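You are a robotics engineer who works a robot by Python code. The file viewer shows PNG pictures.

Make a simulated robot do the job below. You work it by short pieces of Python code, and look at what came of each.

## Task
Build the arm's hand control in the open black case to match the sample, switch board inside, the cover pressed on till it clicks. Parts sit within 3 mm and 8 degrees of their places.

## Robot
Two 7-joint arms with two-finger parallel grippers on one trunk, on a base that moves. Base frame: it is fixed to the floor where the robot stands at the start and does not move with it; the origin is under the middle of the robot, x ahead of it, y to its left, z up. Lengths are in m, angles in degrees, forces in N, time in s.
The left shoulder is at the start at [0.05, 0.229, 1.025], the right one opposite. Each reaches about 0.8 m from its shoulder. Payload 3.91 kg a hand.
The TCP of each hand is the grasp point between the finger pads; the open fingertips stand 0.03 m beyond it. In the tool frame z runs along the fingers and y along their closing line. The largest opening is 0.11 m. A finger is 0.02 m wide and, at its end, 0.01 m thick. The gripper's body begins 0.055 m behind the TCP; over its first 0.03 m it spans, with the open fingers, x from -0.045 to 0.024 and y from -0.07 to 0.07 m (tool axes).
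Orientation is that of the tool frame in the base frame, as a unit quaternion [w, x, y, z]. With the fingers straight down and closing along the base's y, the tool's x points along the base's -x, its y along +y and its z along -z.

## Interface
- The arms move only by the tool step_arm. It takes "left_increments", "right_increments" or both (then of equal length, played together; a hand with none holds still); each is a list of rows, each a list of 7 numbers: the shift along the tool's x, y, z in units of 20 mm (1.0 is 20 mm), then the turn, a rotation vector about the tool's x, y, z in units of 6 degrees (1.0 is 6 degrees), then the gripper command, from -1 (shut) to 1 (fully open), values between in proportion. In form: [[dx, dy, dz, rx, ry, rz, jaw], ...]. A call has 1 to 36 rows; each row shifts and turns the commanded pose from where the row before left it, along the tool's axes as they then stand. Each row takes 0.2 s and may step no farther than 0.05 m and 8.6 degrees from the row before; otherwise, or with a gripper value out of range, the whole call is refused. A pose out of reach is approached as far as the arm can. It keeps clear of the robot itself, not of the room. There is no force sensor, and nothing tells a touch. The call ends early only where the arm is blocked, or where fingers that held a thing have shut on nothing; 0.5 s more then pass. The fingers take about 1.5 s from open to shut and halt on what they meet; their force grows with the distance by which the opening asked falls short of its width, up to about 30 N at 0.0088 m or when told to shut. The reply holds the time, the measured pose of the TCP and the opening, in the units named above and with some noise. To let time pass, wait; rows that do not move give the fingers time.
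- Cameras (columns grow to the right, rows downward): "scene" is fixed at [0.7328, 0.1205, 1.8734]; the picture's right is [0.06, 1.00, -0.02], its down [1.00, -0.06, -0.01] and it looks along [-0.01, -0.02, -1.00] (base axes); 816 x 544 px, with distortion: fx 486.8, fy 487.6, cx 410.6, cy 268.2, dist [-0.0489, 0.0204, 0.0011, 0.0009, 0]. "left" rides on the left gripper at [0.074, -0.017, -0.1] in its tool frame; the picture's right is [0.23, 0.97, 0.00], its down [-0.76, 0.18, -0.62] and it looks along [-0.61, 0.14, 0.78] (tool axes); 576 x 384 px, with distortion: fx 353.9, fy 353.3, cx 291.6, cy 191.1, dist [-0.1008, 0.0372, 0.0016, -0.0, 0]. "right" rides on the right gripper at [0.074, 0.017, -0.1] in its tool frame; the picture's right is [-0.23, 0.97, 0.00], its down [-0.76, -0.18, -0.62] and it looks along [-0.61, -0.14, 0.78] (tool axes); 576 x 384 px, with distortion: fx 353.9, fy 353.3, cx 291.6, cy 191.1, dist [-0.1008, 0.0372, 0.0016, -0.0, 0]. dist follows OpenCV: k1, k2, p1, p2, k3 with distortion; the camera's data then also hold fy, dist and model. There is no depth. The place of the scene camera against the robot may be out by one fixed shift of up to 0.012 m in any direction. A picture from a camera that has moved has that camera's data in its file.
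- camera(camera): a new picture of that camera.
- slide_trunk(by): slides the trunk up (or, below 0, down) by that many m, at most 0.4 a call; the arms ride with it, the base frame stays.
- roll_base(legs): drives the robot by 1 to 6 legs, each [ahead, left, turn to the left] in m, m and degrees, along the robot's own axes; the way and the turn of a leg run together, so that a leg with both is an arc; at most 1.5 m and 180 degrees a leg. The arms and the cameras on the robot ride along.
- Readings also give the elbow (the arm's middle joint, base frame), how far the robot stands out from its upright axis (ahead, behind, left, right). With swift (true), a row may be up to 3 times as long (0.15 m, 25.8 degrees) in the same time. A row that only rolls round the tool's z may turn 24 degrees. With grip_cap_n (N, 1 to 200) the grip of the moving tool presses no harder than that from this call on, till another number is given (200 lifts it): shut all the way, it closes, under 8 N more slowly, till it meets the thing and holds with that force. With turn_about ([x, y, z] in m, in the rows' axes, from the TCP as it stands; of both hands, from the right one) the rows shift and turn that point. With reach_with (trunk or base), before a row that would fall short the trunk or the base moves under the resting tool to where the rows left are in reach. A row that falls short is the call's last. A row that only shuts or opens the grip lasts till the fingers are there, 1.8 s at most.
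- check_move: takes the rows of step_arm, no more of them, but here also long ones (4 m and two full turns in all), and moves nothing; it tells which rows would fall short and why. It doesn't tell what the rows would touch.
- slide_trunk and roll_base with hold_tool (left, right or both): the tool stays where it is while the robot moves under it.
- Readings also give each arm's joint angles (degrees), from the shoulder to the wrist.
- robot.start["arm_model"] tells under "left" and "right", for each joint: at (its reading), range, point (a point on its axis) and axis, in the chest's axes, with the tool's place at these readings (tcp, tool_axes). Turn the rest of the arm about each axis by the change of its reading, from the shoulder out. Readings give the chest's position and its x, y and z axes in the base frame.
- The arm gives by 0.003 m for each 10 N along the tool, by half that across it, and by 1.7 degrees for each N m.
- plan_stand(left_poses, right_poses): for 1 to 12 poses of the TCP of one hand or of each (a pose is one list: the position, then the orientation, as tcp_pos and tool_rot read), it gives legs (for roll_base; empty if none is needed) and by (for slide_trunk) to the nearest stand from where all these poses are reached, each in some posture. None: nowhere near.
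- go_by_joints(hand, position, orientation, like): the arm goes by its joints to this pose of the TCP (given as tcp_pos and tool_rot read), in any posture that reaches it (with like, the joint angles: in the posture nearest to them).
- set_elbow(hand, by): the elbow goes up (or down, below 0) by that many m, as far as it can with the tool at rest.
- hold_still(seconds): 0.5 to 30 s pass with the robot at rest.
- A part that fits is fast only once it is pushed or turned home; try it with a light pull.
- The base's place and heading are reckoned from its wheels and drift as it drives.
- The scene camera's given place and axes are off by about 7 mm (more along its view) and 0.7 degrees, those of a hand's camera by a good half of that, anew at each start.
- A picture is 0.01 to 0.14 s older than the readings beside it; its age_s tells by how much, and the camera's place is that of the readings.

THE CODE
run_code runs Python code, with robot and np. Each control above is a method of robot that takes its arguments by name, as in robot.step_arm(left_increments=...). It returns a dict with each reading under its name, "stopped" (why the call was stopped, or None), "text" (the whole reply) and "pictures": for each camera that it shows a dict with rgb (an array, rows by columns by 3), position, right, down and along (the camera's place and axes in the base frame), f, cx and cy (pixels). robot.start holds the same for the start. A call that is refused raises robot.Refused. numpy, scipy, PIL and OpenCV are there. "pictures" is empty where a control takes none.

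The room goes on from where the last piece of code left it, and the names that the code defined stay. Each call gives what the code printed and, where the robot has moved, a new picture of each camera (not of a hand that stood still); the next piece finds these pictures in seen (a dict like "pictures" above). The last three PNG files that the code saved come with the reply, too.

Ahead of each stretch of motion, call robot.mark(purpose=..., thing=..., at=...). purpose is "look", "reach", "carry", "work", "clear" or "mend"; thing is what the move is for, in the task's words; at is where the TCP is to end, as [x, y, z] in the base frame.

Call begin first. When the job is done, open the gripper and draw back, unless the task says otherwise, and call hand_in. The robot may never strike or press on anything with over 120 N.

Request:
begin()

```text
The code runs in /workdir/runs/start0.
clock: 0.0
left_tcp_pos: [0.3105, 0.1671, 1.1146]
left_tool_rot: [0.001, 0.0, 1.0, 0.0]
left_gripper_width: 0.1098
left_joint angles: [124.3, 42.7, -74.3, 108.9, 130.2, -115.2, 79.3]
left_elbow: [0.2456, 0.425, 1.1666]
right_tcp_pos: [0.4033, -0.107, 1.1564]
right_tool_rot: [0.001, 0.001, 1.0, 0.0]
right_gripper_width: 0.1102
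right_joint angles: [128.8, 24.8, -84.7, 80.2, -56.1, 115.2, -115.0]
right_elbow: [0.2749, -0.341, 1.2069]
trunk travel left (down, up): [-0.245, 0.258]
robot x, y, heading: [0.0011, 0.001, -0.1]
stands out: [0.448, 0.295, 0.491, 0.406]
chest position: [-0.0004, 0.001, 1.0253]
chest axes: [[1.0, 0.0, 0.0], [0.0, 1.0, 0.0], [0.0, 0.0, 1.0]]
at 0 s; pictures: scene, right, left
```

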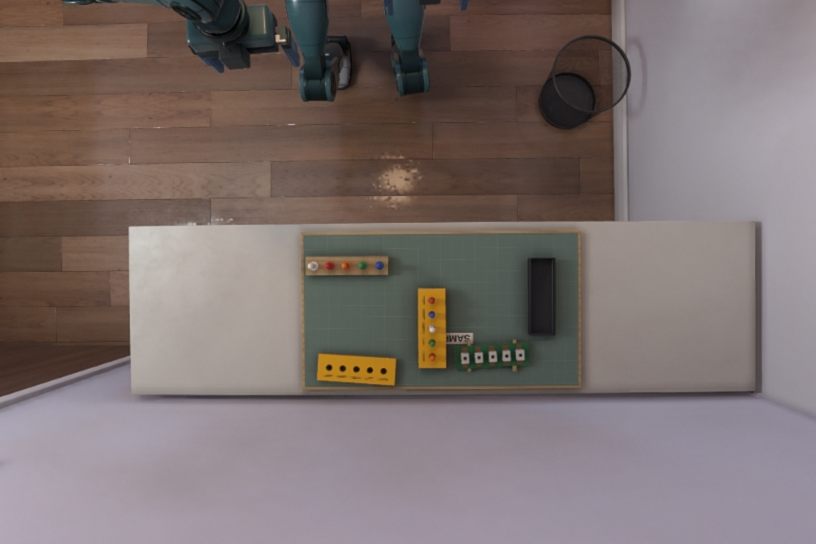

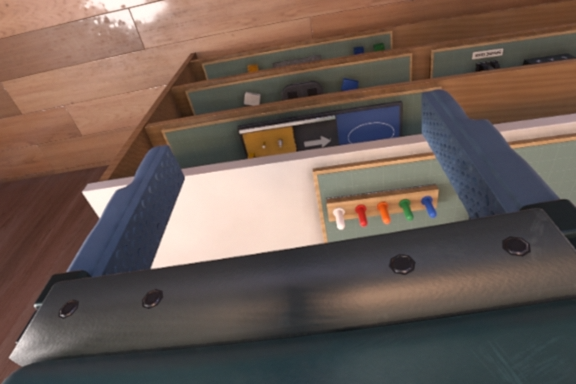

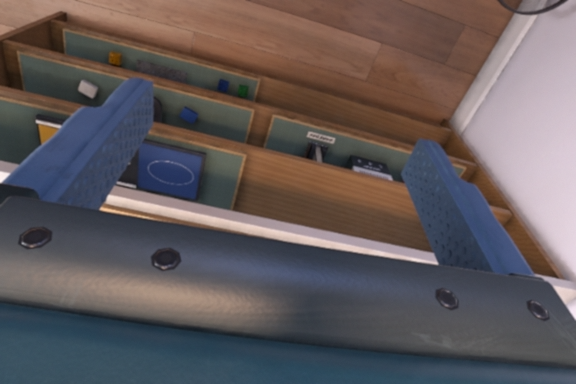

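```python
import cv2, json
from PIL import Image
print(robot.start.keys())
print(json.dumps(robot.start["arm_model"], default=lambda o: np.array(o).tolist()))
p=robot.start['pictures']
for k,v in p.items():
    print(k,{a:(b if a!='rgb' else b.shape) for a,b in v.items()})
im=p['scene']['rgb']
Image.fromarray(im).save('scene0.png')
c=im[220:400,290:600]
Image.fromarray(cv2.resize(c,None,fx=5,fy=5,interpolation=cv2.INTER_CUBIC)).save('c.png')
print([a for a in dir(robot) if not a.startswith('_')])
```

```text
dict_keys(['stopped', 'text', 'clock', 'left_tcp_pos', 'left_tool_rot', 'left_gripper_width', 'left_joint angles', 'left_elbow', 'right_tcp_pos', 'right_tool_rot', 'right_gripper_width', 'right_joint angles', 'right_elbow', 'trunk travel left (down, up)', 'robot x, y, heading', 'stands out', 'chest position', 'chest axes', 'pictures', 'arm_model'])
{"left": {"at": [124.33, 42.67, -74.31, 108.86, 130.15, -115.17, 79.25], "range": [[-66.0, 170.0], [-23.0, 147.0], [-147.0, 147.0], [2.0, 144.0], [-164.0, 164.0], [-115.0, 115.0], [-172.0, 172.0]], "point": [[0.05, 0.1646, 0.0], [0.05, 0.229, 0.0], [0.1065, 0.292, 0.0386], [0.246, 0.425, 0.1404], [0.2762, 0.3479, 0.1929], [0.3108, 0.1665, 0.2797], [0.3108, 0.1665, 0.2247]], "axis": [[0.0, -1.0, 0.0], [-0.5639, 0.0, 0.8258], [-0.6072, -0.6778, -0.4146], [0.6943, -0.1989, -0.6917], [-0.1693, 0.8889, -0.4256], [-0.9823, -0.1871, 0.0], [0.0, 0.0003, 1.0]], "slides": [false, false, false, false, false, false, false], "tcp": [0.3108, 0.1665, 0.0897], "tool_axes": [[-1.0, -0.0007, 0.0], [-0.0007, 1.0, -0.0003], [0.0, -0.0003, -1.0]]}, "right": {"at": [128.81, 24.8, -84.71, 80.22, -56.12, 115.16, -114.95], "range": [[-66.0, 170.0], [-23.0, 147.0], [-147.0, 147.0], [2.0, 144.0], [-164.0, 164.0], [-115.0, 115.0], [-172.0, 172.0]],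 "point": [[0.05, -0.1646, 0.0], [0.05, -0.229, 0.0], [0.1158, -0.268, 0.0529], [0.2746, -0.3409, 0.1831], [0.3245, -0.2736, 0.234], [0.4028, -0.1064, 0.3207], [0.4028, -0.1064, 0.2657]], "axis": [[0.0, -1.0, 0.0], [0.6268, 0.0, -0.7792], [0.7074, -0.4194, 0.569], [-0.6542, -0.0837, 0.7517], [0.3839, 0.8196, 0.4254], [-0.9057, 0.424, 0.0005], [-0.0003, 0.0004, -1.0]], "slides": [false, false, false, false, false, false, false], "tcp": [0.4028, -0.1063, 0.1307], "tool_axes": [[-1.0, 0.0023, 0.0003], [0.0023, 1.0, 0.0004], [-0.0003, 0.0004, -1.0]]}}
scene {'position': array([0.7328, 0.1205, 1.8734]), 'right': array([ 0.0553,  0.9984, -0.0155]), 'down': array([ 0.9984, -0.0554, -0.0079]), 'along': array([-0.0087, -0.0151, -0.9998]), 'f': 486.8, 'cx': 410.6, 'cy': 268.2, 'fy': 487.6, 'dist': array([-0.0489,  0.0204,  0.0011,  0.0009,  0.    ]), 'model': 'radial', 'age_s': 0.1, 'rgb': (544, 816, 3)}
right {'position': array([ 0.3297, -0.0882,  1.2557]), 'right': array([0.2312, 0.9729, 0.    ]), 'down': array([ 0.7615, -0.181 ,  0.6224]), 'along': array([ 0.6055, -0.1439, -0.7827]), 'f': 353.9, 'cx': 291.6, 'cy': 191.1, 'fy': 353.3, 'dist': array([-0.1008,  0.0372,  0.0016, -0.    ,  0.    ]), 'model': 'radial', 'age_s': 0.095, 'rgb': (384, 576, 3)}
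left {'position': array([0.2382, 0.1495, 1.2159]), 'right': array([-2.283e-01,  9.736e-01,  1.000e-04]), 'down': array([0.7613, 0.1785, 0.6235]), 'along': array([ 0.6069,  0.1423, -0.7819]), 'f': 353.9, 'cx': 291.6, 'cy': 191.1, 'fy': 353.3, 'dist': array([-0.1008,  0.0372,  0.0016, -0.    ,  0.    ]), 'model': 'radial', 'age_s': 0.118, 'rgb': (384, 576, 3)}
['Refused', 'start']
at 0 s; pictures: scene0.png, c.png
```

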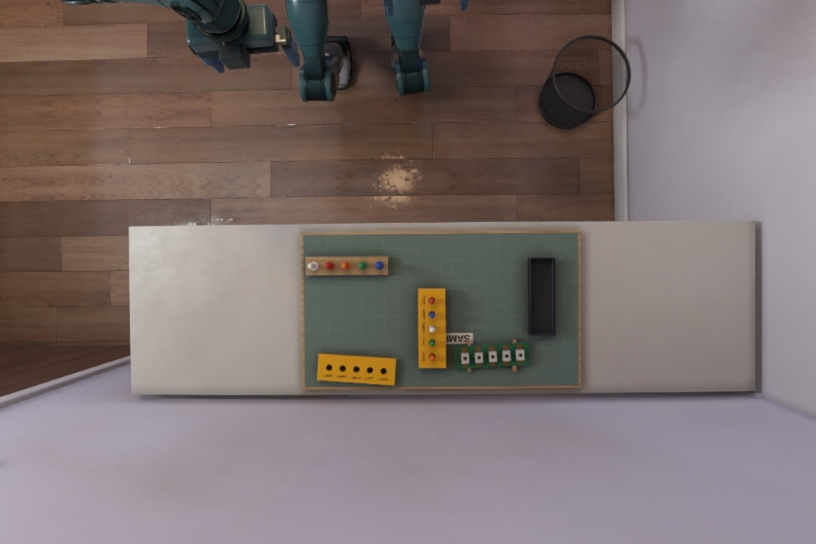

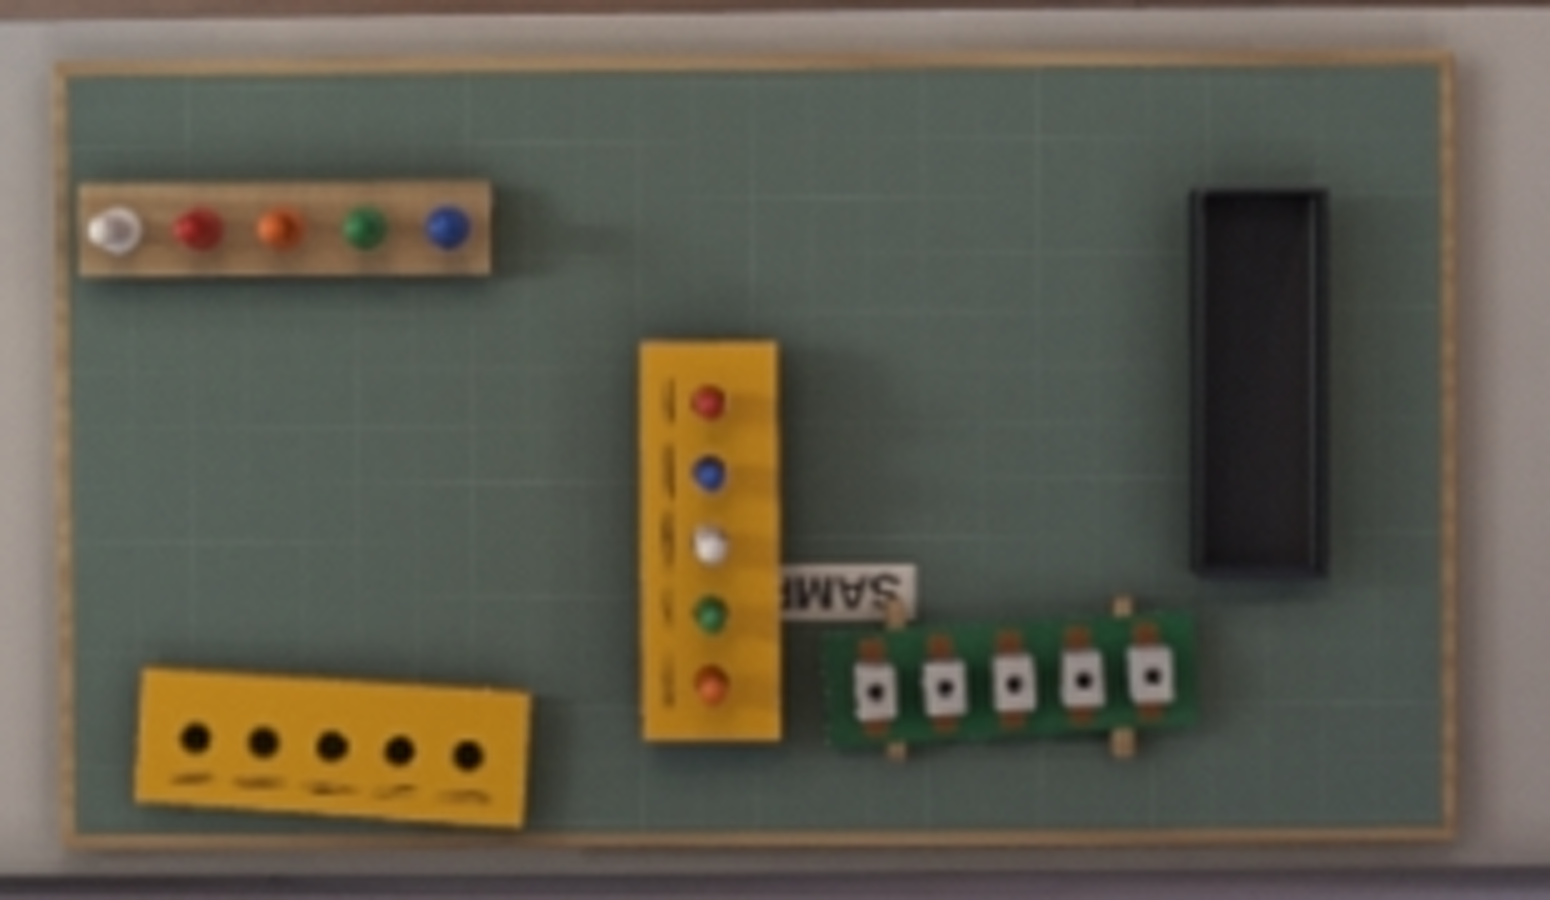

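```python
from scipy.spatial.transform import Rotation as Rot
def Kof(p): return np.array([[p['f'],0,p['cx']],[0,p['fy'],p['cy']],[0,0,1.]])
def Rof(p):
    M=np.array([p['right'],p['down'],p['along']]).T
    u,s,vt=np.linalg.svd(M); return u@vt
def ray(p,uv):
    n=cv2.undistortPointsIter(np.array(uv,float).reshape(-1,1,2),Kof(p),np.array(p['dist'],float),None,None,(cv2.TERM_CRITERIA_COUNT,40,0)).reshape(-1,2)
    d=np.c_[n,np.ones(len(n))]@Rof(p).T
    return d/np.linalg.norm(d,axis=1)[:,None]
def onz(p,uv,z):
    d=ray(p,uv); o=np.array(p['position'])
    r=o+d*((z-o[2])/d[:,2])[:,None]
    return r if np.ndim(uv)>1 else r[0]
def proj(p,X):
    X=np.array(X,float); Xc=(X.reshape(-1,3)-np.array(p['position']))@Rof(p)
    r=cv2.projectPoints(Xc,np.zeros(3),np.zeros(3),Kof(p),np.array(p['dist'],float))[0].reshape(-1,2)
    return r if X.ndim>1 else r[0]
def tri(obs):
    A=np.zeros((3,3));b=np.zeros(3)
    for p,uv in obs:
        d=ray(p,uv)[0];M=np.eye(3)-np.outer(d,d);A+=M;b+=M@np.array(p['position'])
    X=np.linalg.solve(A,b)
    return X,[np.round(proj(p,X)-uv,1) for p,uv in obs]
def avg(cam,n=6):
    ps=[robot.camera(camera=cam)['pictures'][cam] for i in range(n)]
    q=dict(ps[0]); q['rgb']=np.clip(np.mean([x['rgb'].astype(float) for x in ps],0)+.5,0,255).astype(np.uint8)
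    q['f32']=np.mean([x['rgb'].astype(np.float32) for x in ps],0)
    for k in ['position','right','down','along']: q[k]=np.mean([x[k] for x in ps],0)
    return q
def crop(p,x0,y0,x1,y1,s,name,gamma=1.0,pts=None,grid=True,lines=None):
    im=p.get('f32',p['rgb'].astype(np.float32))
    c=cv2.resize(im[y0:y1,x0:x1],None,fx=s,fy=s,interpolation=cv2.INTER_CUBIC)
    c=(255*(np.clip(c,0,255)/255)**gamma).astype(np.uint8).copy()
    st=10 if s>=5 else (20 if s>=3 else 50)
    if grid:
        for x in range(-(-x0//st)*st,x1,st):
            X=int((x-x0+.5)*s); cv2.line(c,(X,0),(X,8),(255,255,0),1); cv2.putText(c,str(x),(X-12,20),0,.38,(255,255,0),1)
        for y in range(-(-y0//st)*st,y1,st):
            Y=int((y-y0+.5)*s); cv2.line(c,(0,Y),(8,Y),(255,255,0),1); cv2.putText(c,str(y),(10,Y+4),0,.38,(255,255,0),1)
    T=lambda q:(int(round((q[0]-x0+.5)*s-.5)),int(round((q[1]-y0+.5)*s-.5)))
    if pts is not None:
        for q in pts: cv2.drawMarker(c,T(q),(255,0,255),cv2.MARKER_CROSS,9,1)
    if lines is not None:
        for L in lines:
            for a,b in zip(L[:-1],L[1:]): cv2.line(c,T(a),T(b),(0,255,255),1,cv2.LINE_AA)
    Image.fromarray(c).save(name)
np.set_printoptions(precision=4,suppress=True,linewidth=150)
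S0=avg('scene',12); R0=avg('right',8); L0=avg('left',4)
crop(R0,300,150,470,250,8,'a.png')
crop(S0,400,275,560,385,9,'b.png',0.7)
crop(S0,295,245,410,395,8,'c.png',0.8)
print(robot.camera(camera='scene')['text'])
```

```text
taken
at 0 s; pictures: a.png, b.png, c.png
```

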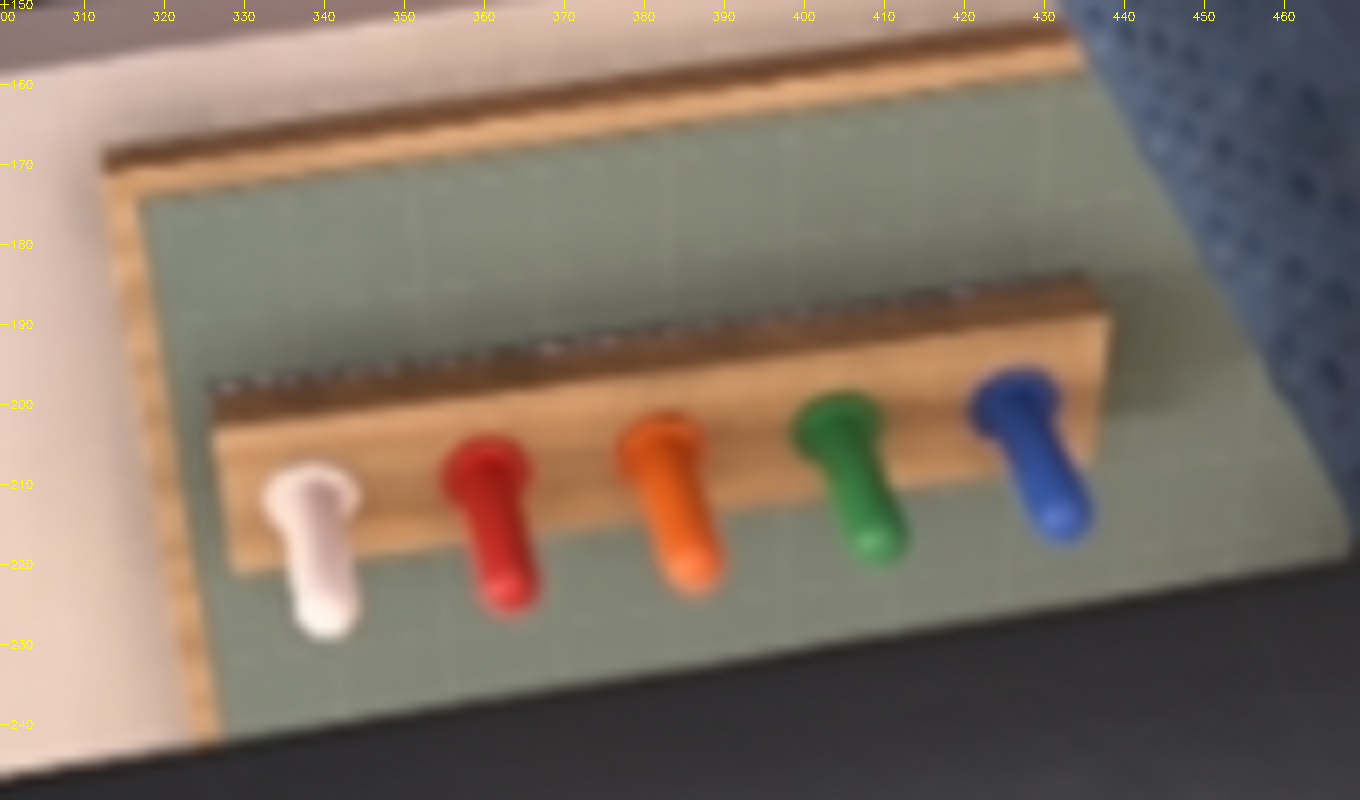

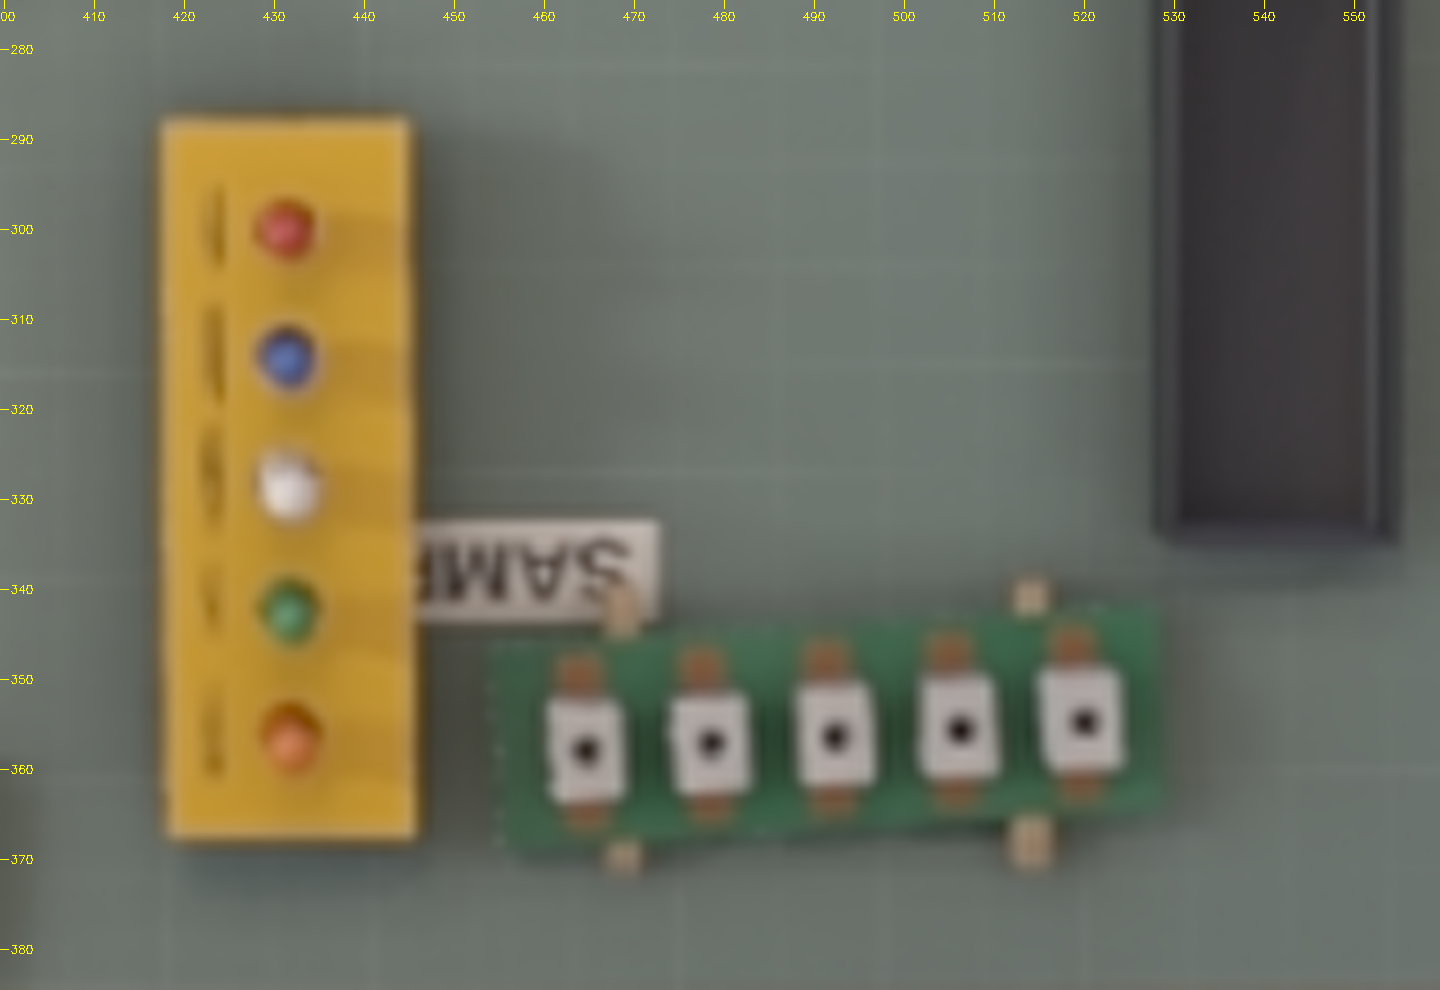

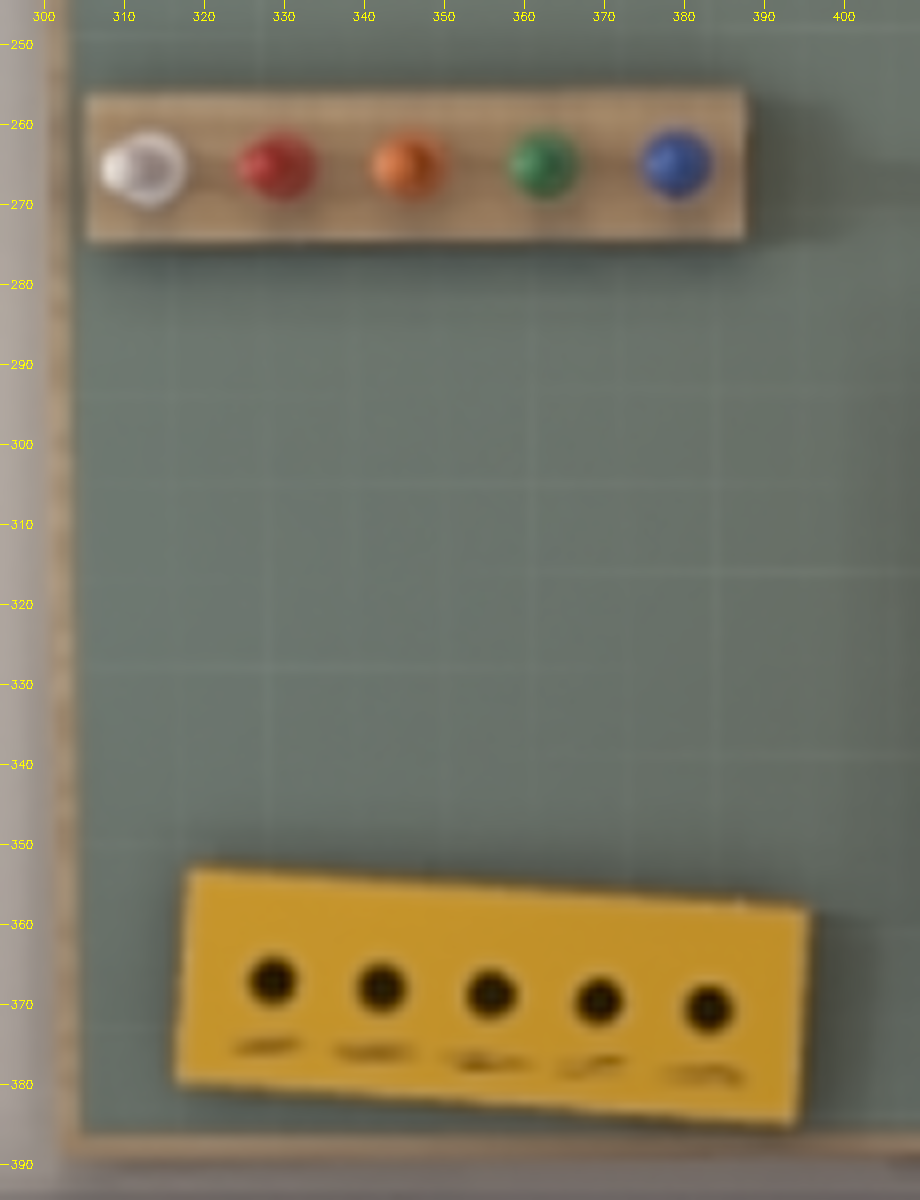

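```python
pairs={'rack near right top':((305.2,255.9),(326.3,203.3)),'rack near left top':((387.7,255.5),(438.2,188.8)),'rack far right':((305.5,274.7),(328.6,221.3)),
'white flange':((313.3,265.6),(338.5,212)),'blue flange':((379.2,265),(426.5,201.2)),'tray corner':((300.7,232.5),(312.6,171.2)),'table corner':((129.5,227),(84,190))}
for k,(a,b) in pairs.items(): print(k,tri([(S0,np.array(a)),(R0,np.array(b))]))
crop(S0,505,245,585,345,10,'a.png',0.5)
crop(S0,120,215,160,255,10,'b.png',1)
crop(R0,70,170,110,210,10,'c.png',1)
```

```text
rack near right top (array([ 0.6851, -0.1179,  0.8423]), [array([ 0., -0.]), array([-0.,  0.])])
rack near left top (array([0.6954, 0.0551, 0.8417]), [array([-1.3,  0.6]), array([ 1.8, -1. ])])
rack far right (array([ 0.7252, -0.1205,  0.8403]), [array([-0.2,  0. ]), array([ 0.3, -0.1])])
white flange (array([ 0.7068, -0.102 ,  0.8427]), [array([-0.2,  0. ]), array([ 0.2, -0.1])])
blue flange (array([0.7143, 0.0365, 0.8441]), [array([-1.2,  0.5]), array([ 1.6, -0.8])])
tray corner (array([ 0.6331, -0.1286,  0.8254]), [array([ 0.2, -0. ]), array([-0.3,  0.1])])
table corner (array([ 0.5973, -0.5195,  0.801 ]), [array([2.6, 0.9]), array([-3.5,  0.6])])
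at 0 s; pictures: a.png, b.png, c.png
```

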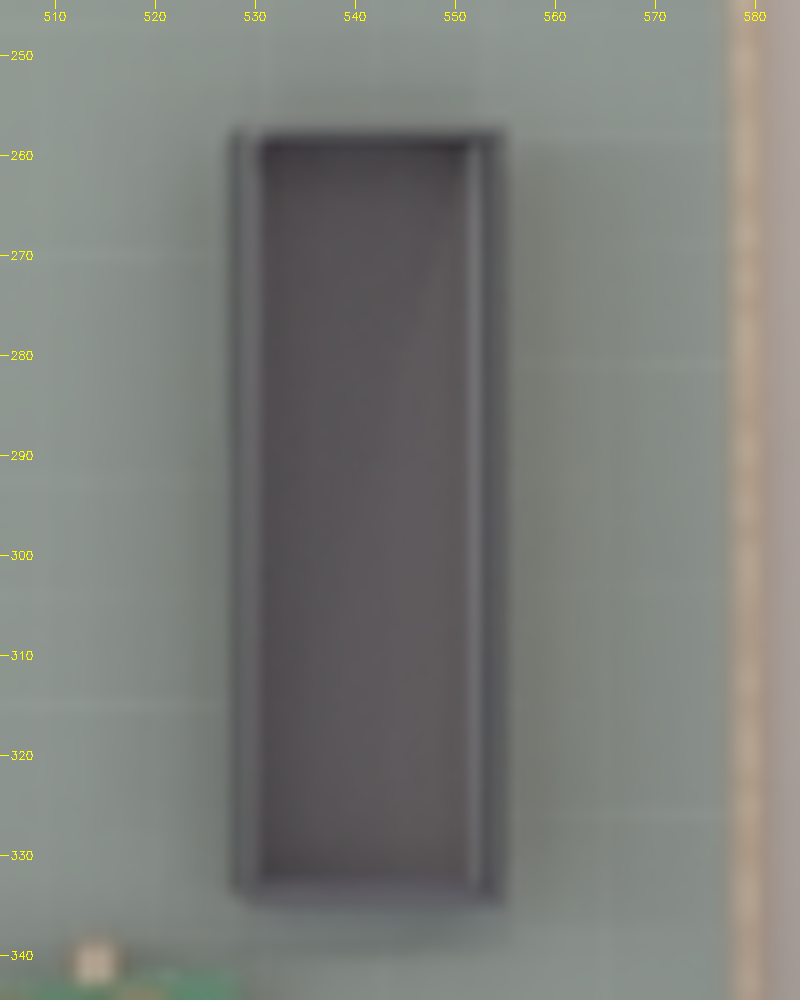

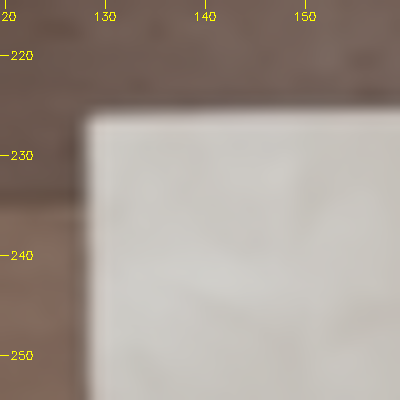

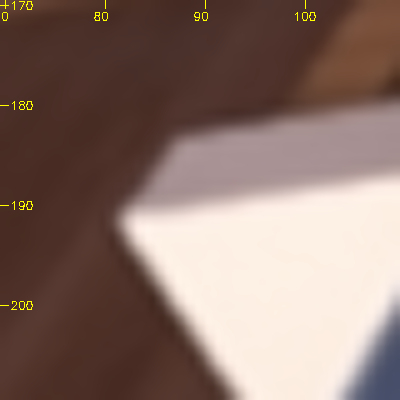

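```python
def sh(n,uv,z): print(n,onz(S0,uv,z).round(4).tolist())
sh('table',[(128,225.7),(755,221),(755,390),(131,394)],0.81)
sh('tray',[(300.7,232.5),(580.5,230.5),(581,388),(302.5,389.5)],0.825)
sh('case',[(529,257.5),(555.5,257.5),(555.2,335),(529,335)],0.845)
sh('board sw',[(464.7,357.9),(478.6,357),(492.4,356.4),(506.3,355.6),(520,354.8)],0.855)
sh('board',[(454,346),(528,341.7),(529,365),(455,369.5)],0.84)
sh('sample',[(417.5,287.7),(445.2,287.5),(446,367.7),(418,367.7)],0.87)
sh('sample b',[(431.3,300),(431.5,314.2),(431.6,328.7),(431.7,342.5),(432,357)],0.88)
sh('cover',[(318,353),(395.8,358.2),(394.2,385.3),(316.3,380)],0.85)
sh('cover h',[(328.6,367.1),(342.2,367.9),(355.8,368.8),(369.4,369.6),(383,370.6)],0.85)
sh('rack',[(313.3,265.6),(329.8,265.5),(346,265.3),(362.6,265.2),(379.2,265)],0.843)
sh('wall base',[(615,0),(615,200),(0,402),(128,358)],0.0)
sh('bin',[(567,100)],0.0)
```

```text
table [[0.5929, -0.5235, 0.81], [0.6612, 0.8678, 0.81], [1.0319, 0.8457, 0.81], [0.969, -0.5365, 0.81]]
tray [[0.6331, -0.1292, 0.825], [0.6628, 0.4748, 0.825], [1.001, 0.4567, 0.825], [0.9727, -0.144, 0.825]]
case [[0.7151, 0.3557, 0.845], [0.7182, 0.4117, 0.845], [0.8811, 0.4018, 0.845], [0.878, 0.3465, 0.845]]
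board sw [[0.9169, 0.2076, 0.855], [0.9166, 0.2367, 0.855], [0.9169, 0.2655, 0.855], [0.9169, 0.2946, 0.855], [0.9168, 0.3233, 0.855]]
board [[0.8933, 0.1877, 0.84], [0.8928, 0.3447, 0.84], [0.9421, 0.3441, 0.84], [0.9431, 0.187, 0.84]]
sample [[0.7649, 0.1174, 0.87], [0.7676, 0.1743, 0.87], [0.9323, 0.1668, 0.87], [0.9293, 0.1093, 0.87]]
sample b [[0.7911, 0.1441, 0.88], [0.82, 0.1429, 0.88], [0.8494, 0.1415, 0.88], [0.8775, 0.1401, 0.88], [0.907, 0.1391, 0.88]]
cover [[0.8915, -0.1002, 0.85], [0.9108, 0.0635, 0.85], [0.9676, 0.057, 0.85], [0.9483, -0.1071, 0.85]]
cover h [[0.9224, -0.0794, 0.85], [0.9255, -0.0507, 0.85], [0.9288, -0.022, 0.85], [0.9319, 0.0066, 0.85], [0.9355, 0.0351, 0.85]]
rack [[0.7068, -0.1016, 0.843], [0.7085, -0.0663, 0.843], [0.71, -0.0317, 0.843], [0.7118, 0.0036, 0.843], [0.7134, 0.0389, 0.843]]
wall base [[-0.2877, 0.9492, 0.0], [0.4973, 0.8945, 0.0], [1.1574, -1.58, 0.0], [1.0069, -1.0408, 0.0]]
bin [[0.099, 0.7339, -0.0]]
at 0 s; pictures: none, as the robot has not moved
```

```python
from scipy.optimize import least_squares
AM=robot.start['arm_model']
def Rdown(yaw): return Rot.from_euler('z',yaw,degrees=True).as_matrix()@np.diag([-1.,1,-1])
def q_of(R):
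    q=Rot.from_matrix(R).as_quat(); return [float(q[3]),float(q[0]),float(q[1]),float(q[2])]
def R_of(q): return Rot.from_quat([q[1],q[2],q[3],q[0]]).as_matrix()
def fk(h,q):
    m=AM[h];R=np.eye(3);t=np.zeros(3);pts=[]
    for i in range(7):
        p=np.array(m['point'][i]);a=np.array(m['axis'][i]);a=a/np.linalg.norm(a)
        pts.append(R@p+t)
        Ri=Rot.from_rotvec(a*np.radians(q[i]-m['at'][i])).as_matrix()
        t=t+R@(p-Ri@p);R=R@Ri
    return R@np.array(m['tcp'])+t,R@np.array(m['tool_axes']).T,np.array(pts)
def ik(h,P,R,chest,q0):
    rg=np.array(AM[h]['range'])
    def f(q):
        p,Rr,_=fk(h,q)
        return np.r_[(p+chest-P)*1000,Rot.from_matrix(Rr.T@R).as_rotvec()*200,(q-q0)*0.003]
    s=least_squares(f,np.clip(q0,rg[:,0]+.5,rg[:,1]-.5),bounds=(rg[:,0],rg[:,1]))
    return s.x,np.linalg.norm(s.fun[:6])
T={'board+':([0.917,0.266,0.875],90),'board-':([0.917,0.266,0.875],-90),'case':([0.798,0.379,0.87],-3),'casehi':([0.856,0.376,0.96],-3),'white':([0.707,-0.10,0.88],-3),'blue':([0.713,0.04,0.88],-3),'cover':([0.929,-0.022,0.865],83.5),'coverhi':([0.92,-0.022,0.95],83.5)}
for ch in ([0.35,-0.05,1.025],[0.35,-0.05,1.125],[0.38,-0.05,1.175]):
    print(ch)
    for k,(P,y) in T.items():
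        q,e=ik('left',np.array(P),Rdown(y),np.array(ch),np.array(AM['left']['at']))
        print(' ',k,q.round(0),round(e,1),(fk('left',q)[2][3]+ch).round(2))
print(robot.plan_stand(left_poses=[P+q_of(Rdown(y)) for k,(P,y) in T.items() if k!='board-'])['text'])
crop(S0,150,0,490,130,4,'a.png',0.7)
crop(S0,280,370,600,420,4,'b.png',1)
```

```text
[0.35, -0.05, 1.025]
  board+ [100.  43. -99.  69.  98. -90. 115.] 0.0 [0.64 0.38 1.06]
  board- [ 97.  43. -95.  69.  95. -92. -65.] 0.0 [0.64 0.38 1.05]
  case [100.  72. -96.  94.  93. -93.  18.] 0.0 [0.51 0.47 1.04]
  casehi [ 108.   59.  -94.   74.   96. -103.   12.] 0.0 [0.57 0.43 1.08]
  white [101.   8. -93. 101. 101. -86.  90.] 0.0 [0.7  0.2  1.09]
  blue [ 99.  34. -91. 119.  99. -90.  81.] 0.0 [0.66 0.34 1.07]
  cover [  98.    4. -101.   52.  103.  -87.  130.] 0.0 [0.71 0.18 1.07]
  coverhi [106.   4. -99.  50. 108. -95. 129.] 0.0 [0.7  0.18 1.11]
[0.35, -0.05, 1.125]
  board+ [  90.   42. -102.   68.   94.  -79.  115.] 0.0 [0.64 0.37 1.12]
  board- [ 89.  43. -99.  68.  93. -80. -65.] 0.0 [0.64 0.37 1.12]
  case [  91.   71. -103.   93.   90.  -78.   18.] 0.0 [0.52 0.47 1.12]
  casehi [ 98.  62. -97.  79.  94. -91.  14.] 0.0 [0.56 0.44 1.15]
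  white [  90.    7. -100.  101.   88.  -80.   91.] 0.0 [0.71 0.2  1.12]
  blue [ 89.  34. -99. 118.  84. -82.  82.] 0.0 [0.67 0.33 1.12]
  cover [  89.    3. -104.   50.   98.  -78.  130.] 0.0 [0.71 0.18 1.11]
  coverhi [  97.    6. -101.   56.  102.  -85.  132.] 0.0 [0.71 0.19 1.16]
[0.38, -0.05, 1.175]
  board+ [  85.   46. -102.   76.   90.  -74.  119.] 0.0 [0.66 0.39 1.15]
  board- [  85.   46. -102.   76.   90.  -74.  -61.] 0.0 [0.66 0.39 1.15]
  case [  86.   74. -106.   97.   86.  -70.   20.] 0.0 [0.53 0.47 1.16]
  casehi [  94.   67. -100.   87.   92.  -84.   17.] 0.0 [0.57 0.46 1.18]
  white [  84.    6. -104.  104.   80.  -78.   97.] 0.0 [0.74 0.19 1.14]
  blue [  82.   33. -103.  122.   75.  -79.   88.] 0.0 [0.7  0.33 1.13]
  cover [  84.    7. -105.   59.   93.  -74.  136.] 0.0 [0.74 0.2  1.14]
  coverhi [  93.   10. -102.   67.   97.  -81.  140.] 0.0 [0.74 0.21 1.19]
legs: [[0.3, -0.075, 0.0], [0.0, 0.0, -30.0]]
by: 0.0
at 0 s; pictures: scene, a.png, b.png
```

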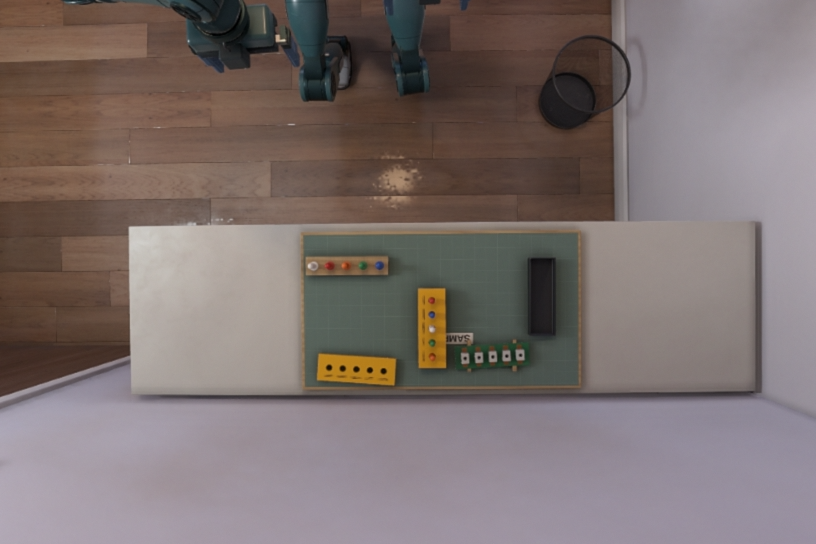

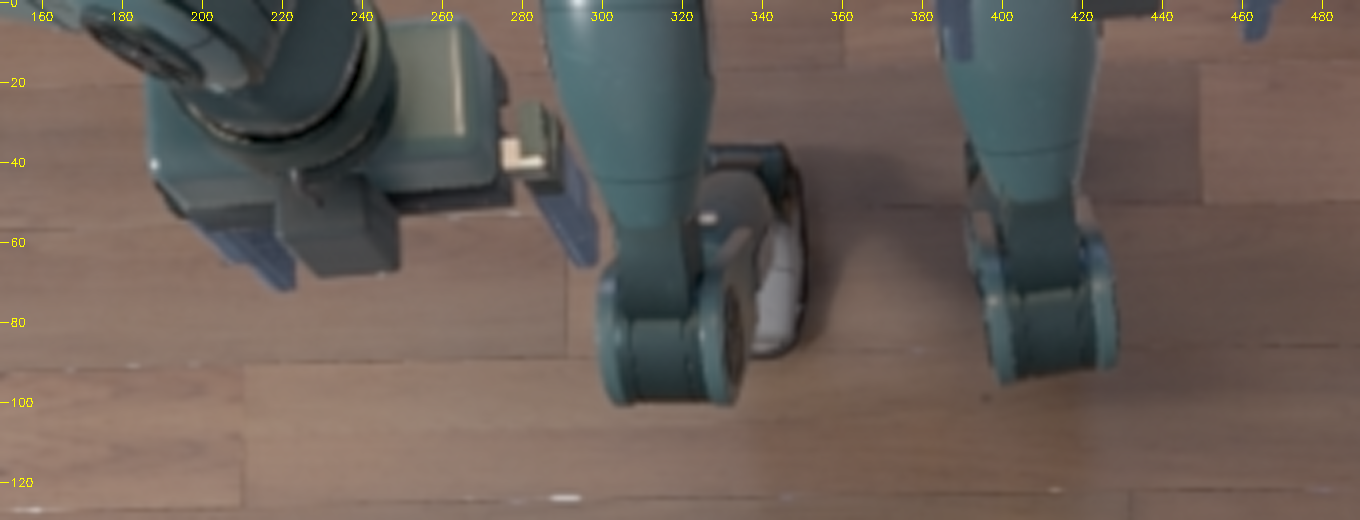

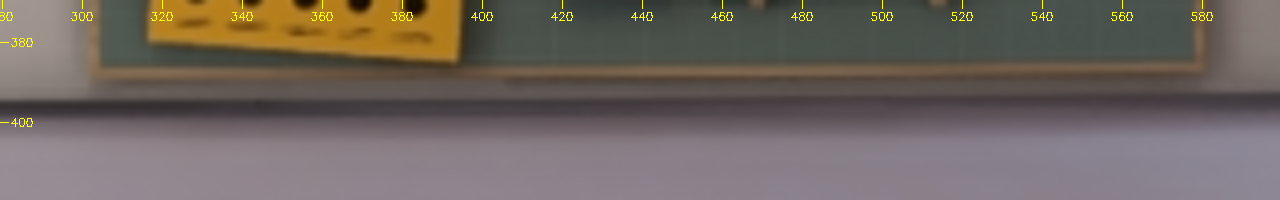

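```python
robot.mark(purpose='reach',thing='switch board',at=[0.66,0.087,1.235])
r=robot.slide_trunk(by=0.12); print(r['text'])
r=robot.roll_base(legs=[[0.35,-0.08,0]]); print(r['text'])
last=r
```

```text
clock: 2.0
left_tcp_pos: [0.3107, 0.1674, 1.234]
left_tool_rot: [0.001, -0.001, 1.0, 0.0]
left_gripper_width: 0.1098
left_joint angles: [124.1, 42.7, -74.1, 108.9, 130.1, -115.2, 79.4]
left_elbow: [0.2456, 0.4222, 1.2835]
right_tcp_pos: [0.4034, -0.1071, 1.2757]
right_tool_rot: [0.001, 0.002, 1.0, 0.0]
right_gripper_width: 0.1102
right_joint angles: [128.7, 24.9, -84.6, 80.4, -56.2, 115.2, -114.8]
right_elbow: [0.2751, -0.3404, 1.3283]
trunk travel left (down, up): [-0.365, 0.138]
robot x, y, heading: [0.0011, 0.001, -0.1]
stands out: [0.448, 0.295, 0.491, 0.406]
chest position: [-0.0009, -0.0001, 1.1445]
chest axes: [[1.0, 0.0, -0.0002], [0.0, 1.0, 0.0], [0.0002, 0.0, 1.0]]
clock: 4.6
left_tcp_pos: [0.659, 0.0892, 1.2348]
left_tool_rot: [0.0, -0.004, 1.0, 0.0]
left_gripper_width: 0.1098
left_joint angles: [124.2, 42.6, -74.1, 108.9, 130.1, -115.3, 79.4]
left_elbow: [0.5925, 0.3523, 1.2861]
right_tcp_pos: [0.7533, -0.1834, 1.2749]
right_tool_rot: [0.001, -0.002, 1.0, 0.0]
right_gripper_width: 0.1102
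right_joint angles: [128.7, 24.8, -84.6, 80.2, -56.2, 115.2, -114.9]
right_elbow: [0.6266, -0.417, 1.3271]
trunk travel left (down, up): [-0.365, 0.138]
robot x, y, heading: [0.3476, -0.0782, 0.3]
stands out: [0.449, 0.295, 0.49, 0.406]
chest position: [0.3492, -0.0782, 1.1448]
chest axes: [[1.0, 0.0057, -0.0004], [-0.0057, 1.0, 0.0001], [0.0004, -0.0001, 1.0]]
at 5 s; pictures: scene, right, left
```

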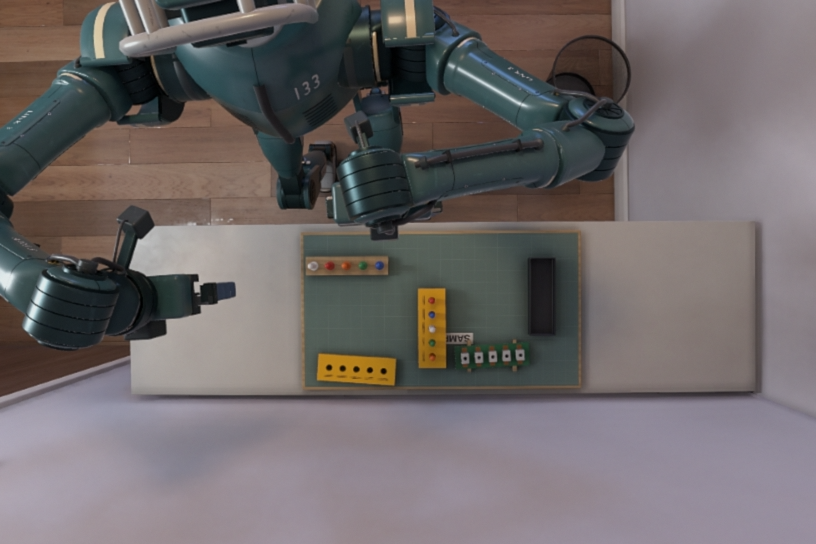

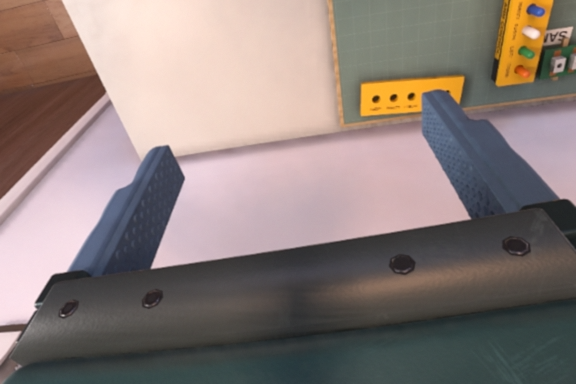

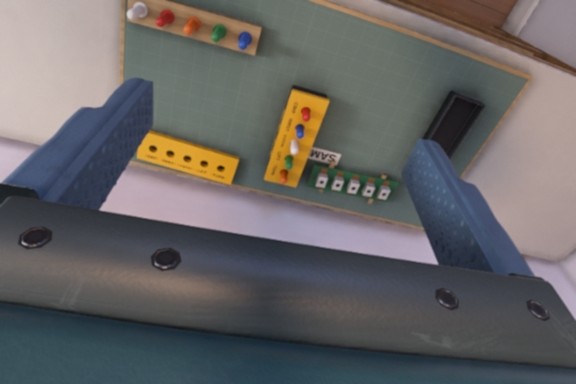

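```python
L1=avg('left',10); R1=avg('right',8)
ps=[robot.camera(camera='left') for i in range(6)]
print(ps[0].keys())
for x in ps: print(x['pictures']['left']['position'],x['pictures']['left']['along'])
crop(L1,255,75,415,215,8,'a.png',0.8)
crop(R1,470,0,576,100,10,'b.png',0.8)
crop(L1,400,70,540,170,8,'c.png',0.55)
```

```text
dict_keys(['stopped', 'text', 'taken', 'pictures'])
[0.5861 0.0726 1.3351] [ 0.6056  0.1462 -0.7821]
[0.5861 0.0726 1.3351] [ 0.6056  0.1462 -0.7821]
[0.5861 0.0726 1.3351] [ 0.6056  0.1462 -0.7821]
[0.5861 0.0726 1.3351] [ 0.6056  0.1462 -0.7821]
[0.5861 0.0726 1.3351] [ 0.6056  0.1462 -0.7821]
[0.5861 0.0726 1.3351] [ 0.6056  0.1462 -0.7821]
at 5 s; pictures: a.png, b.png, c.png
```

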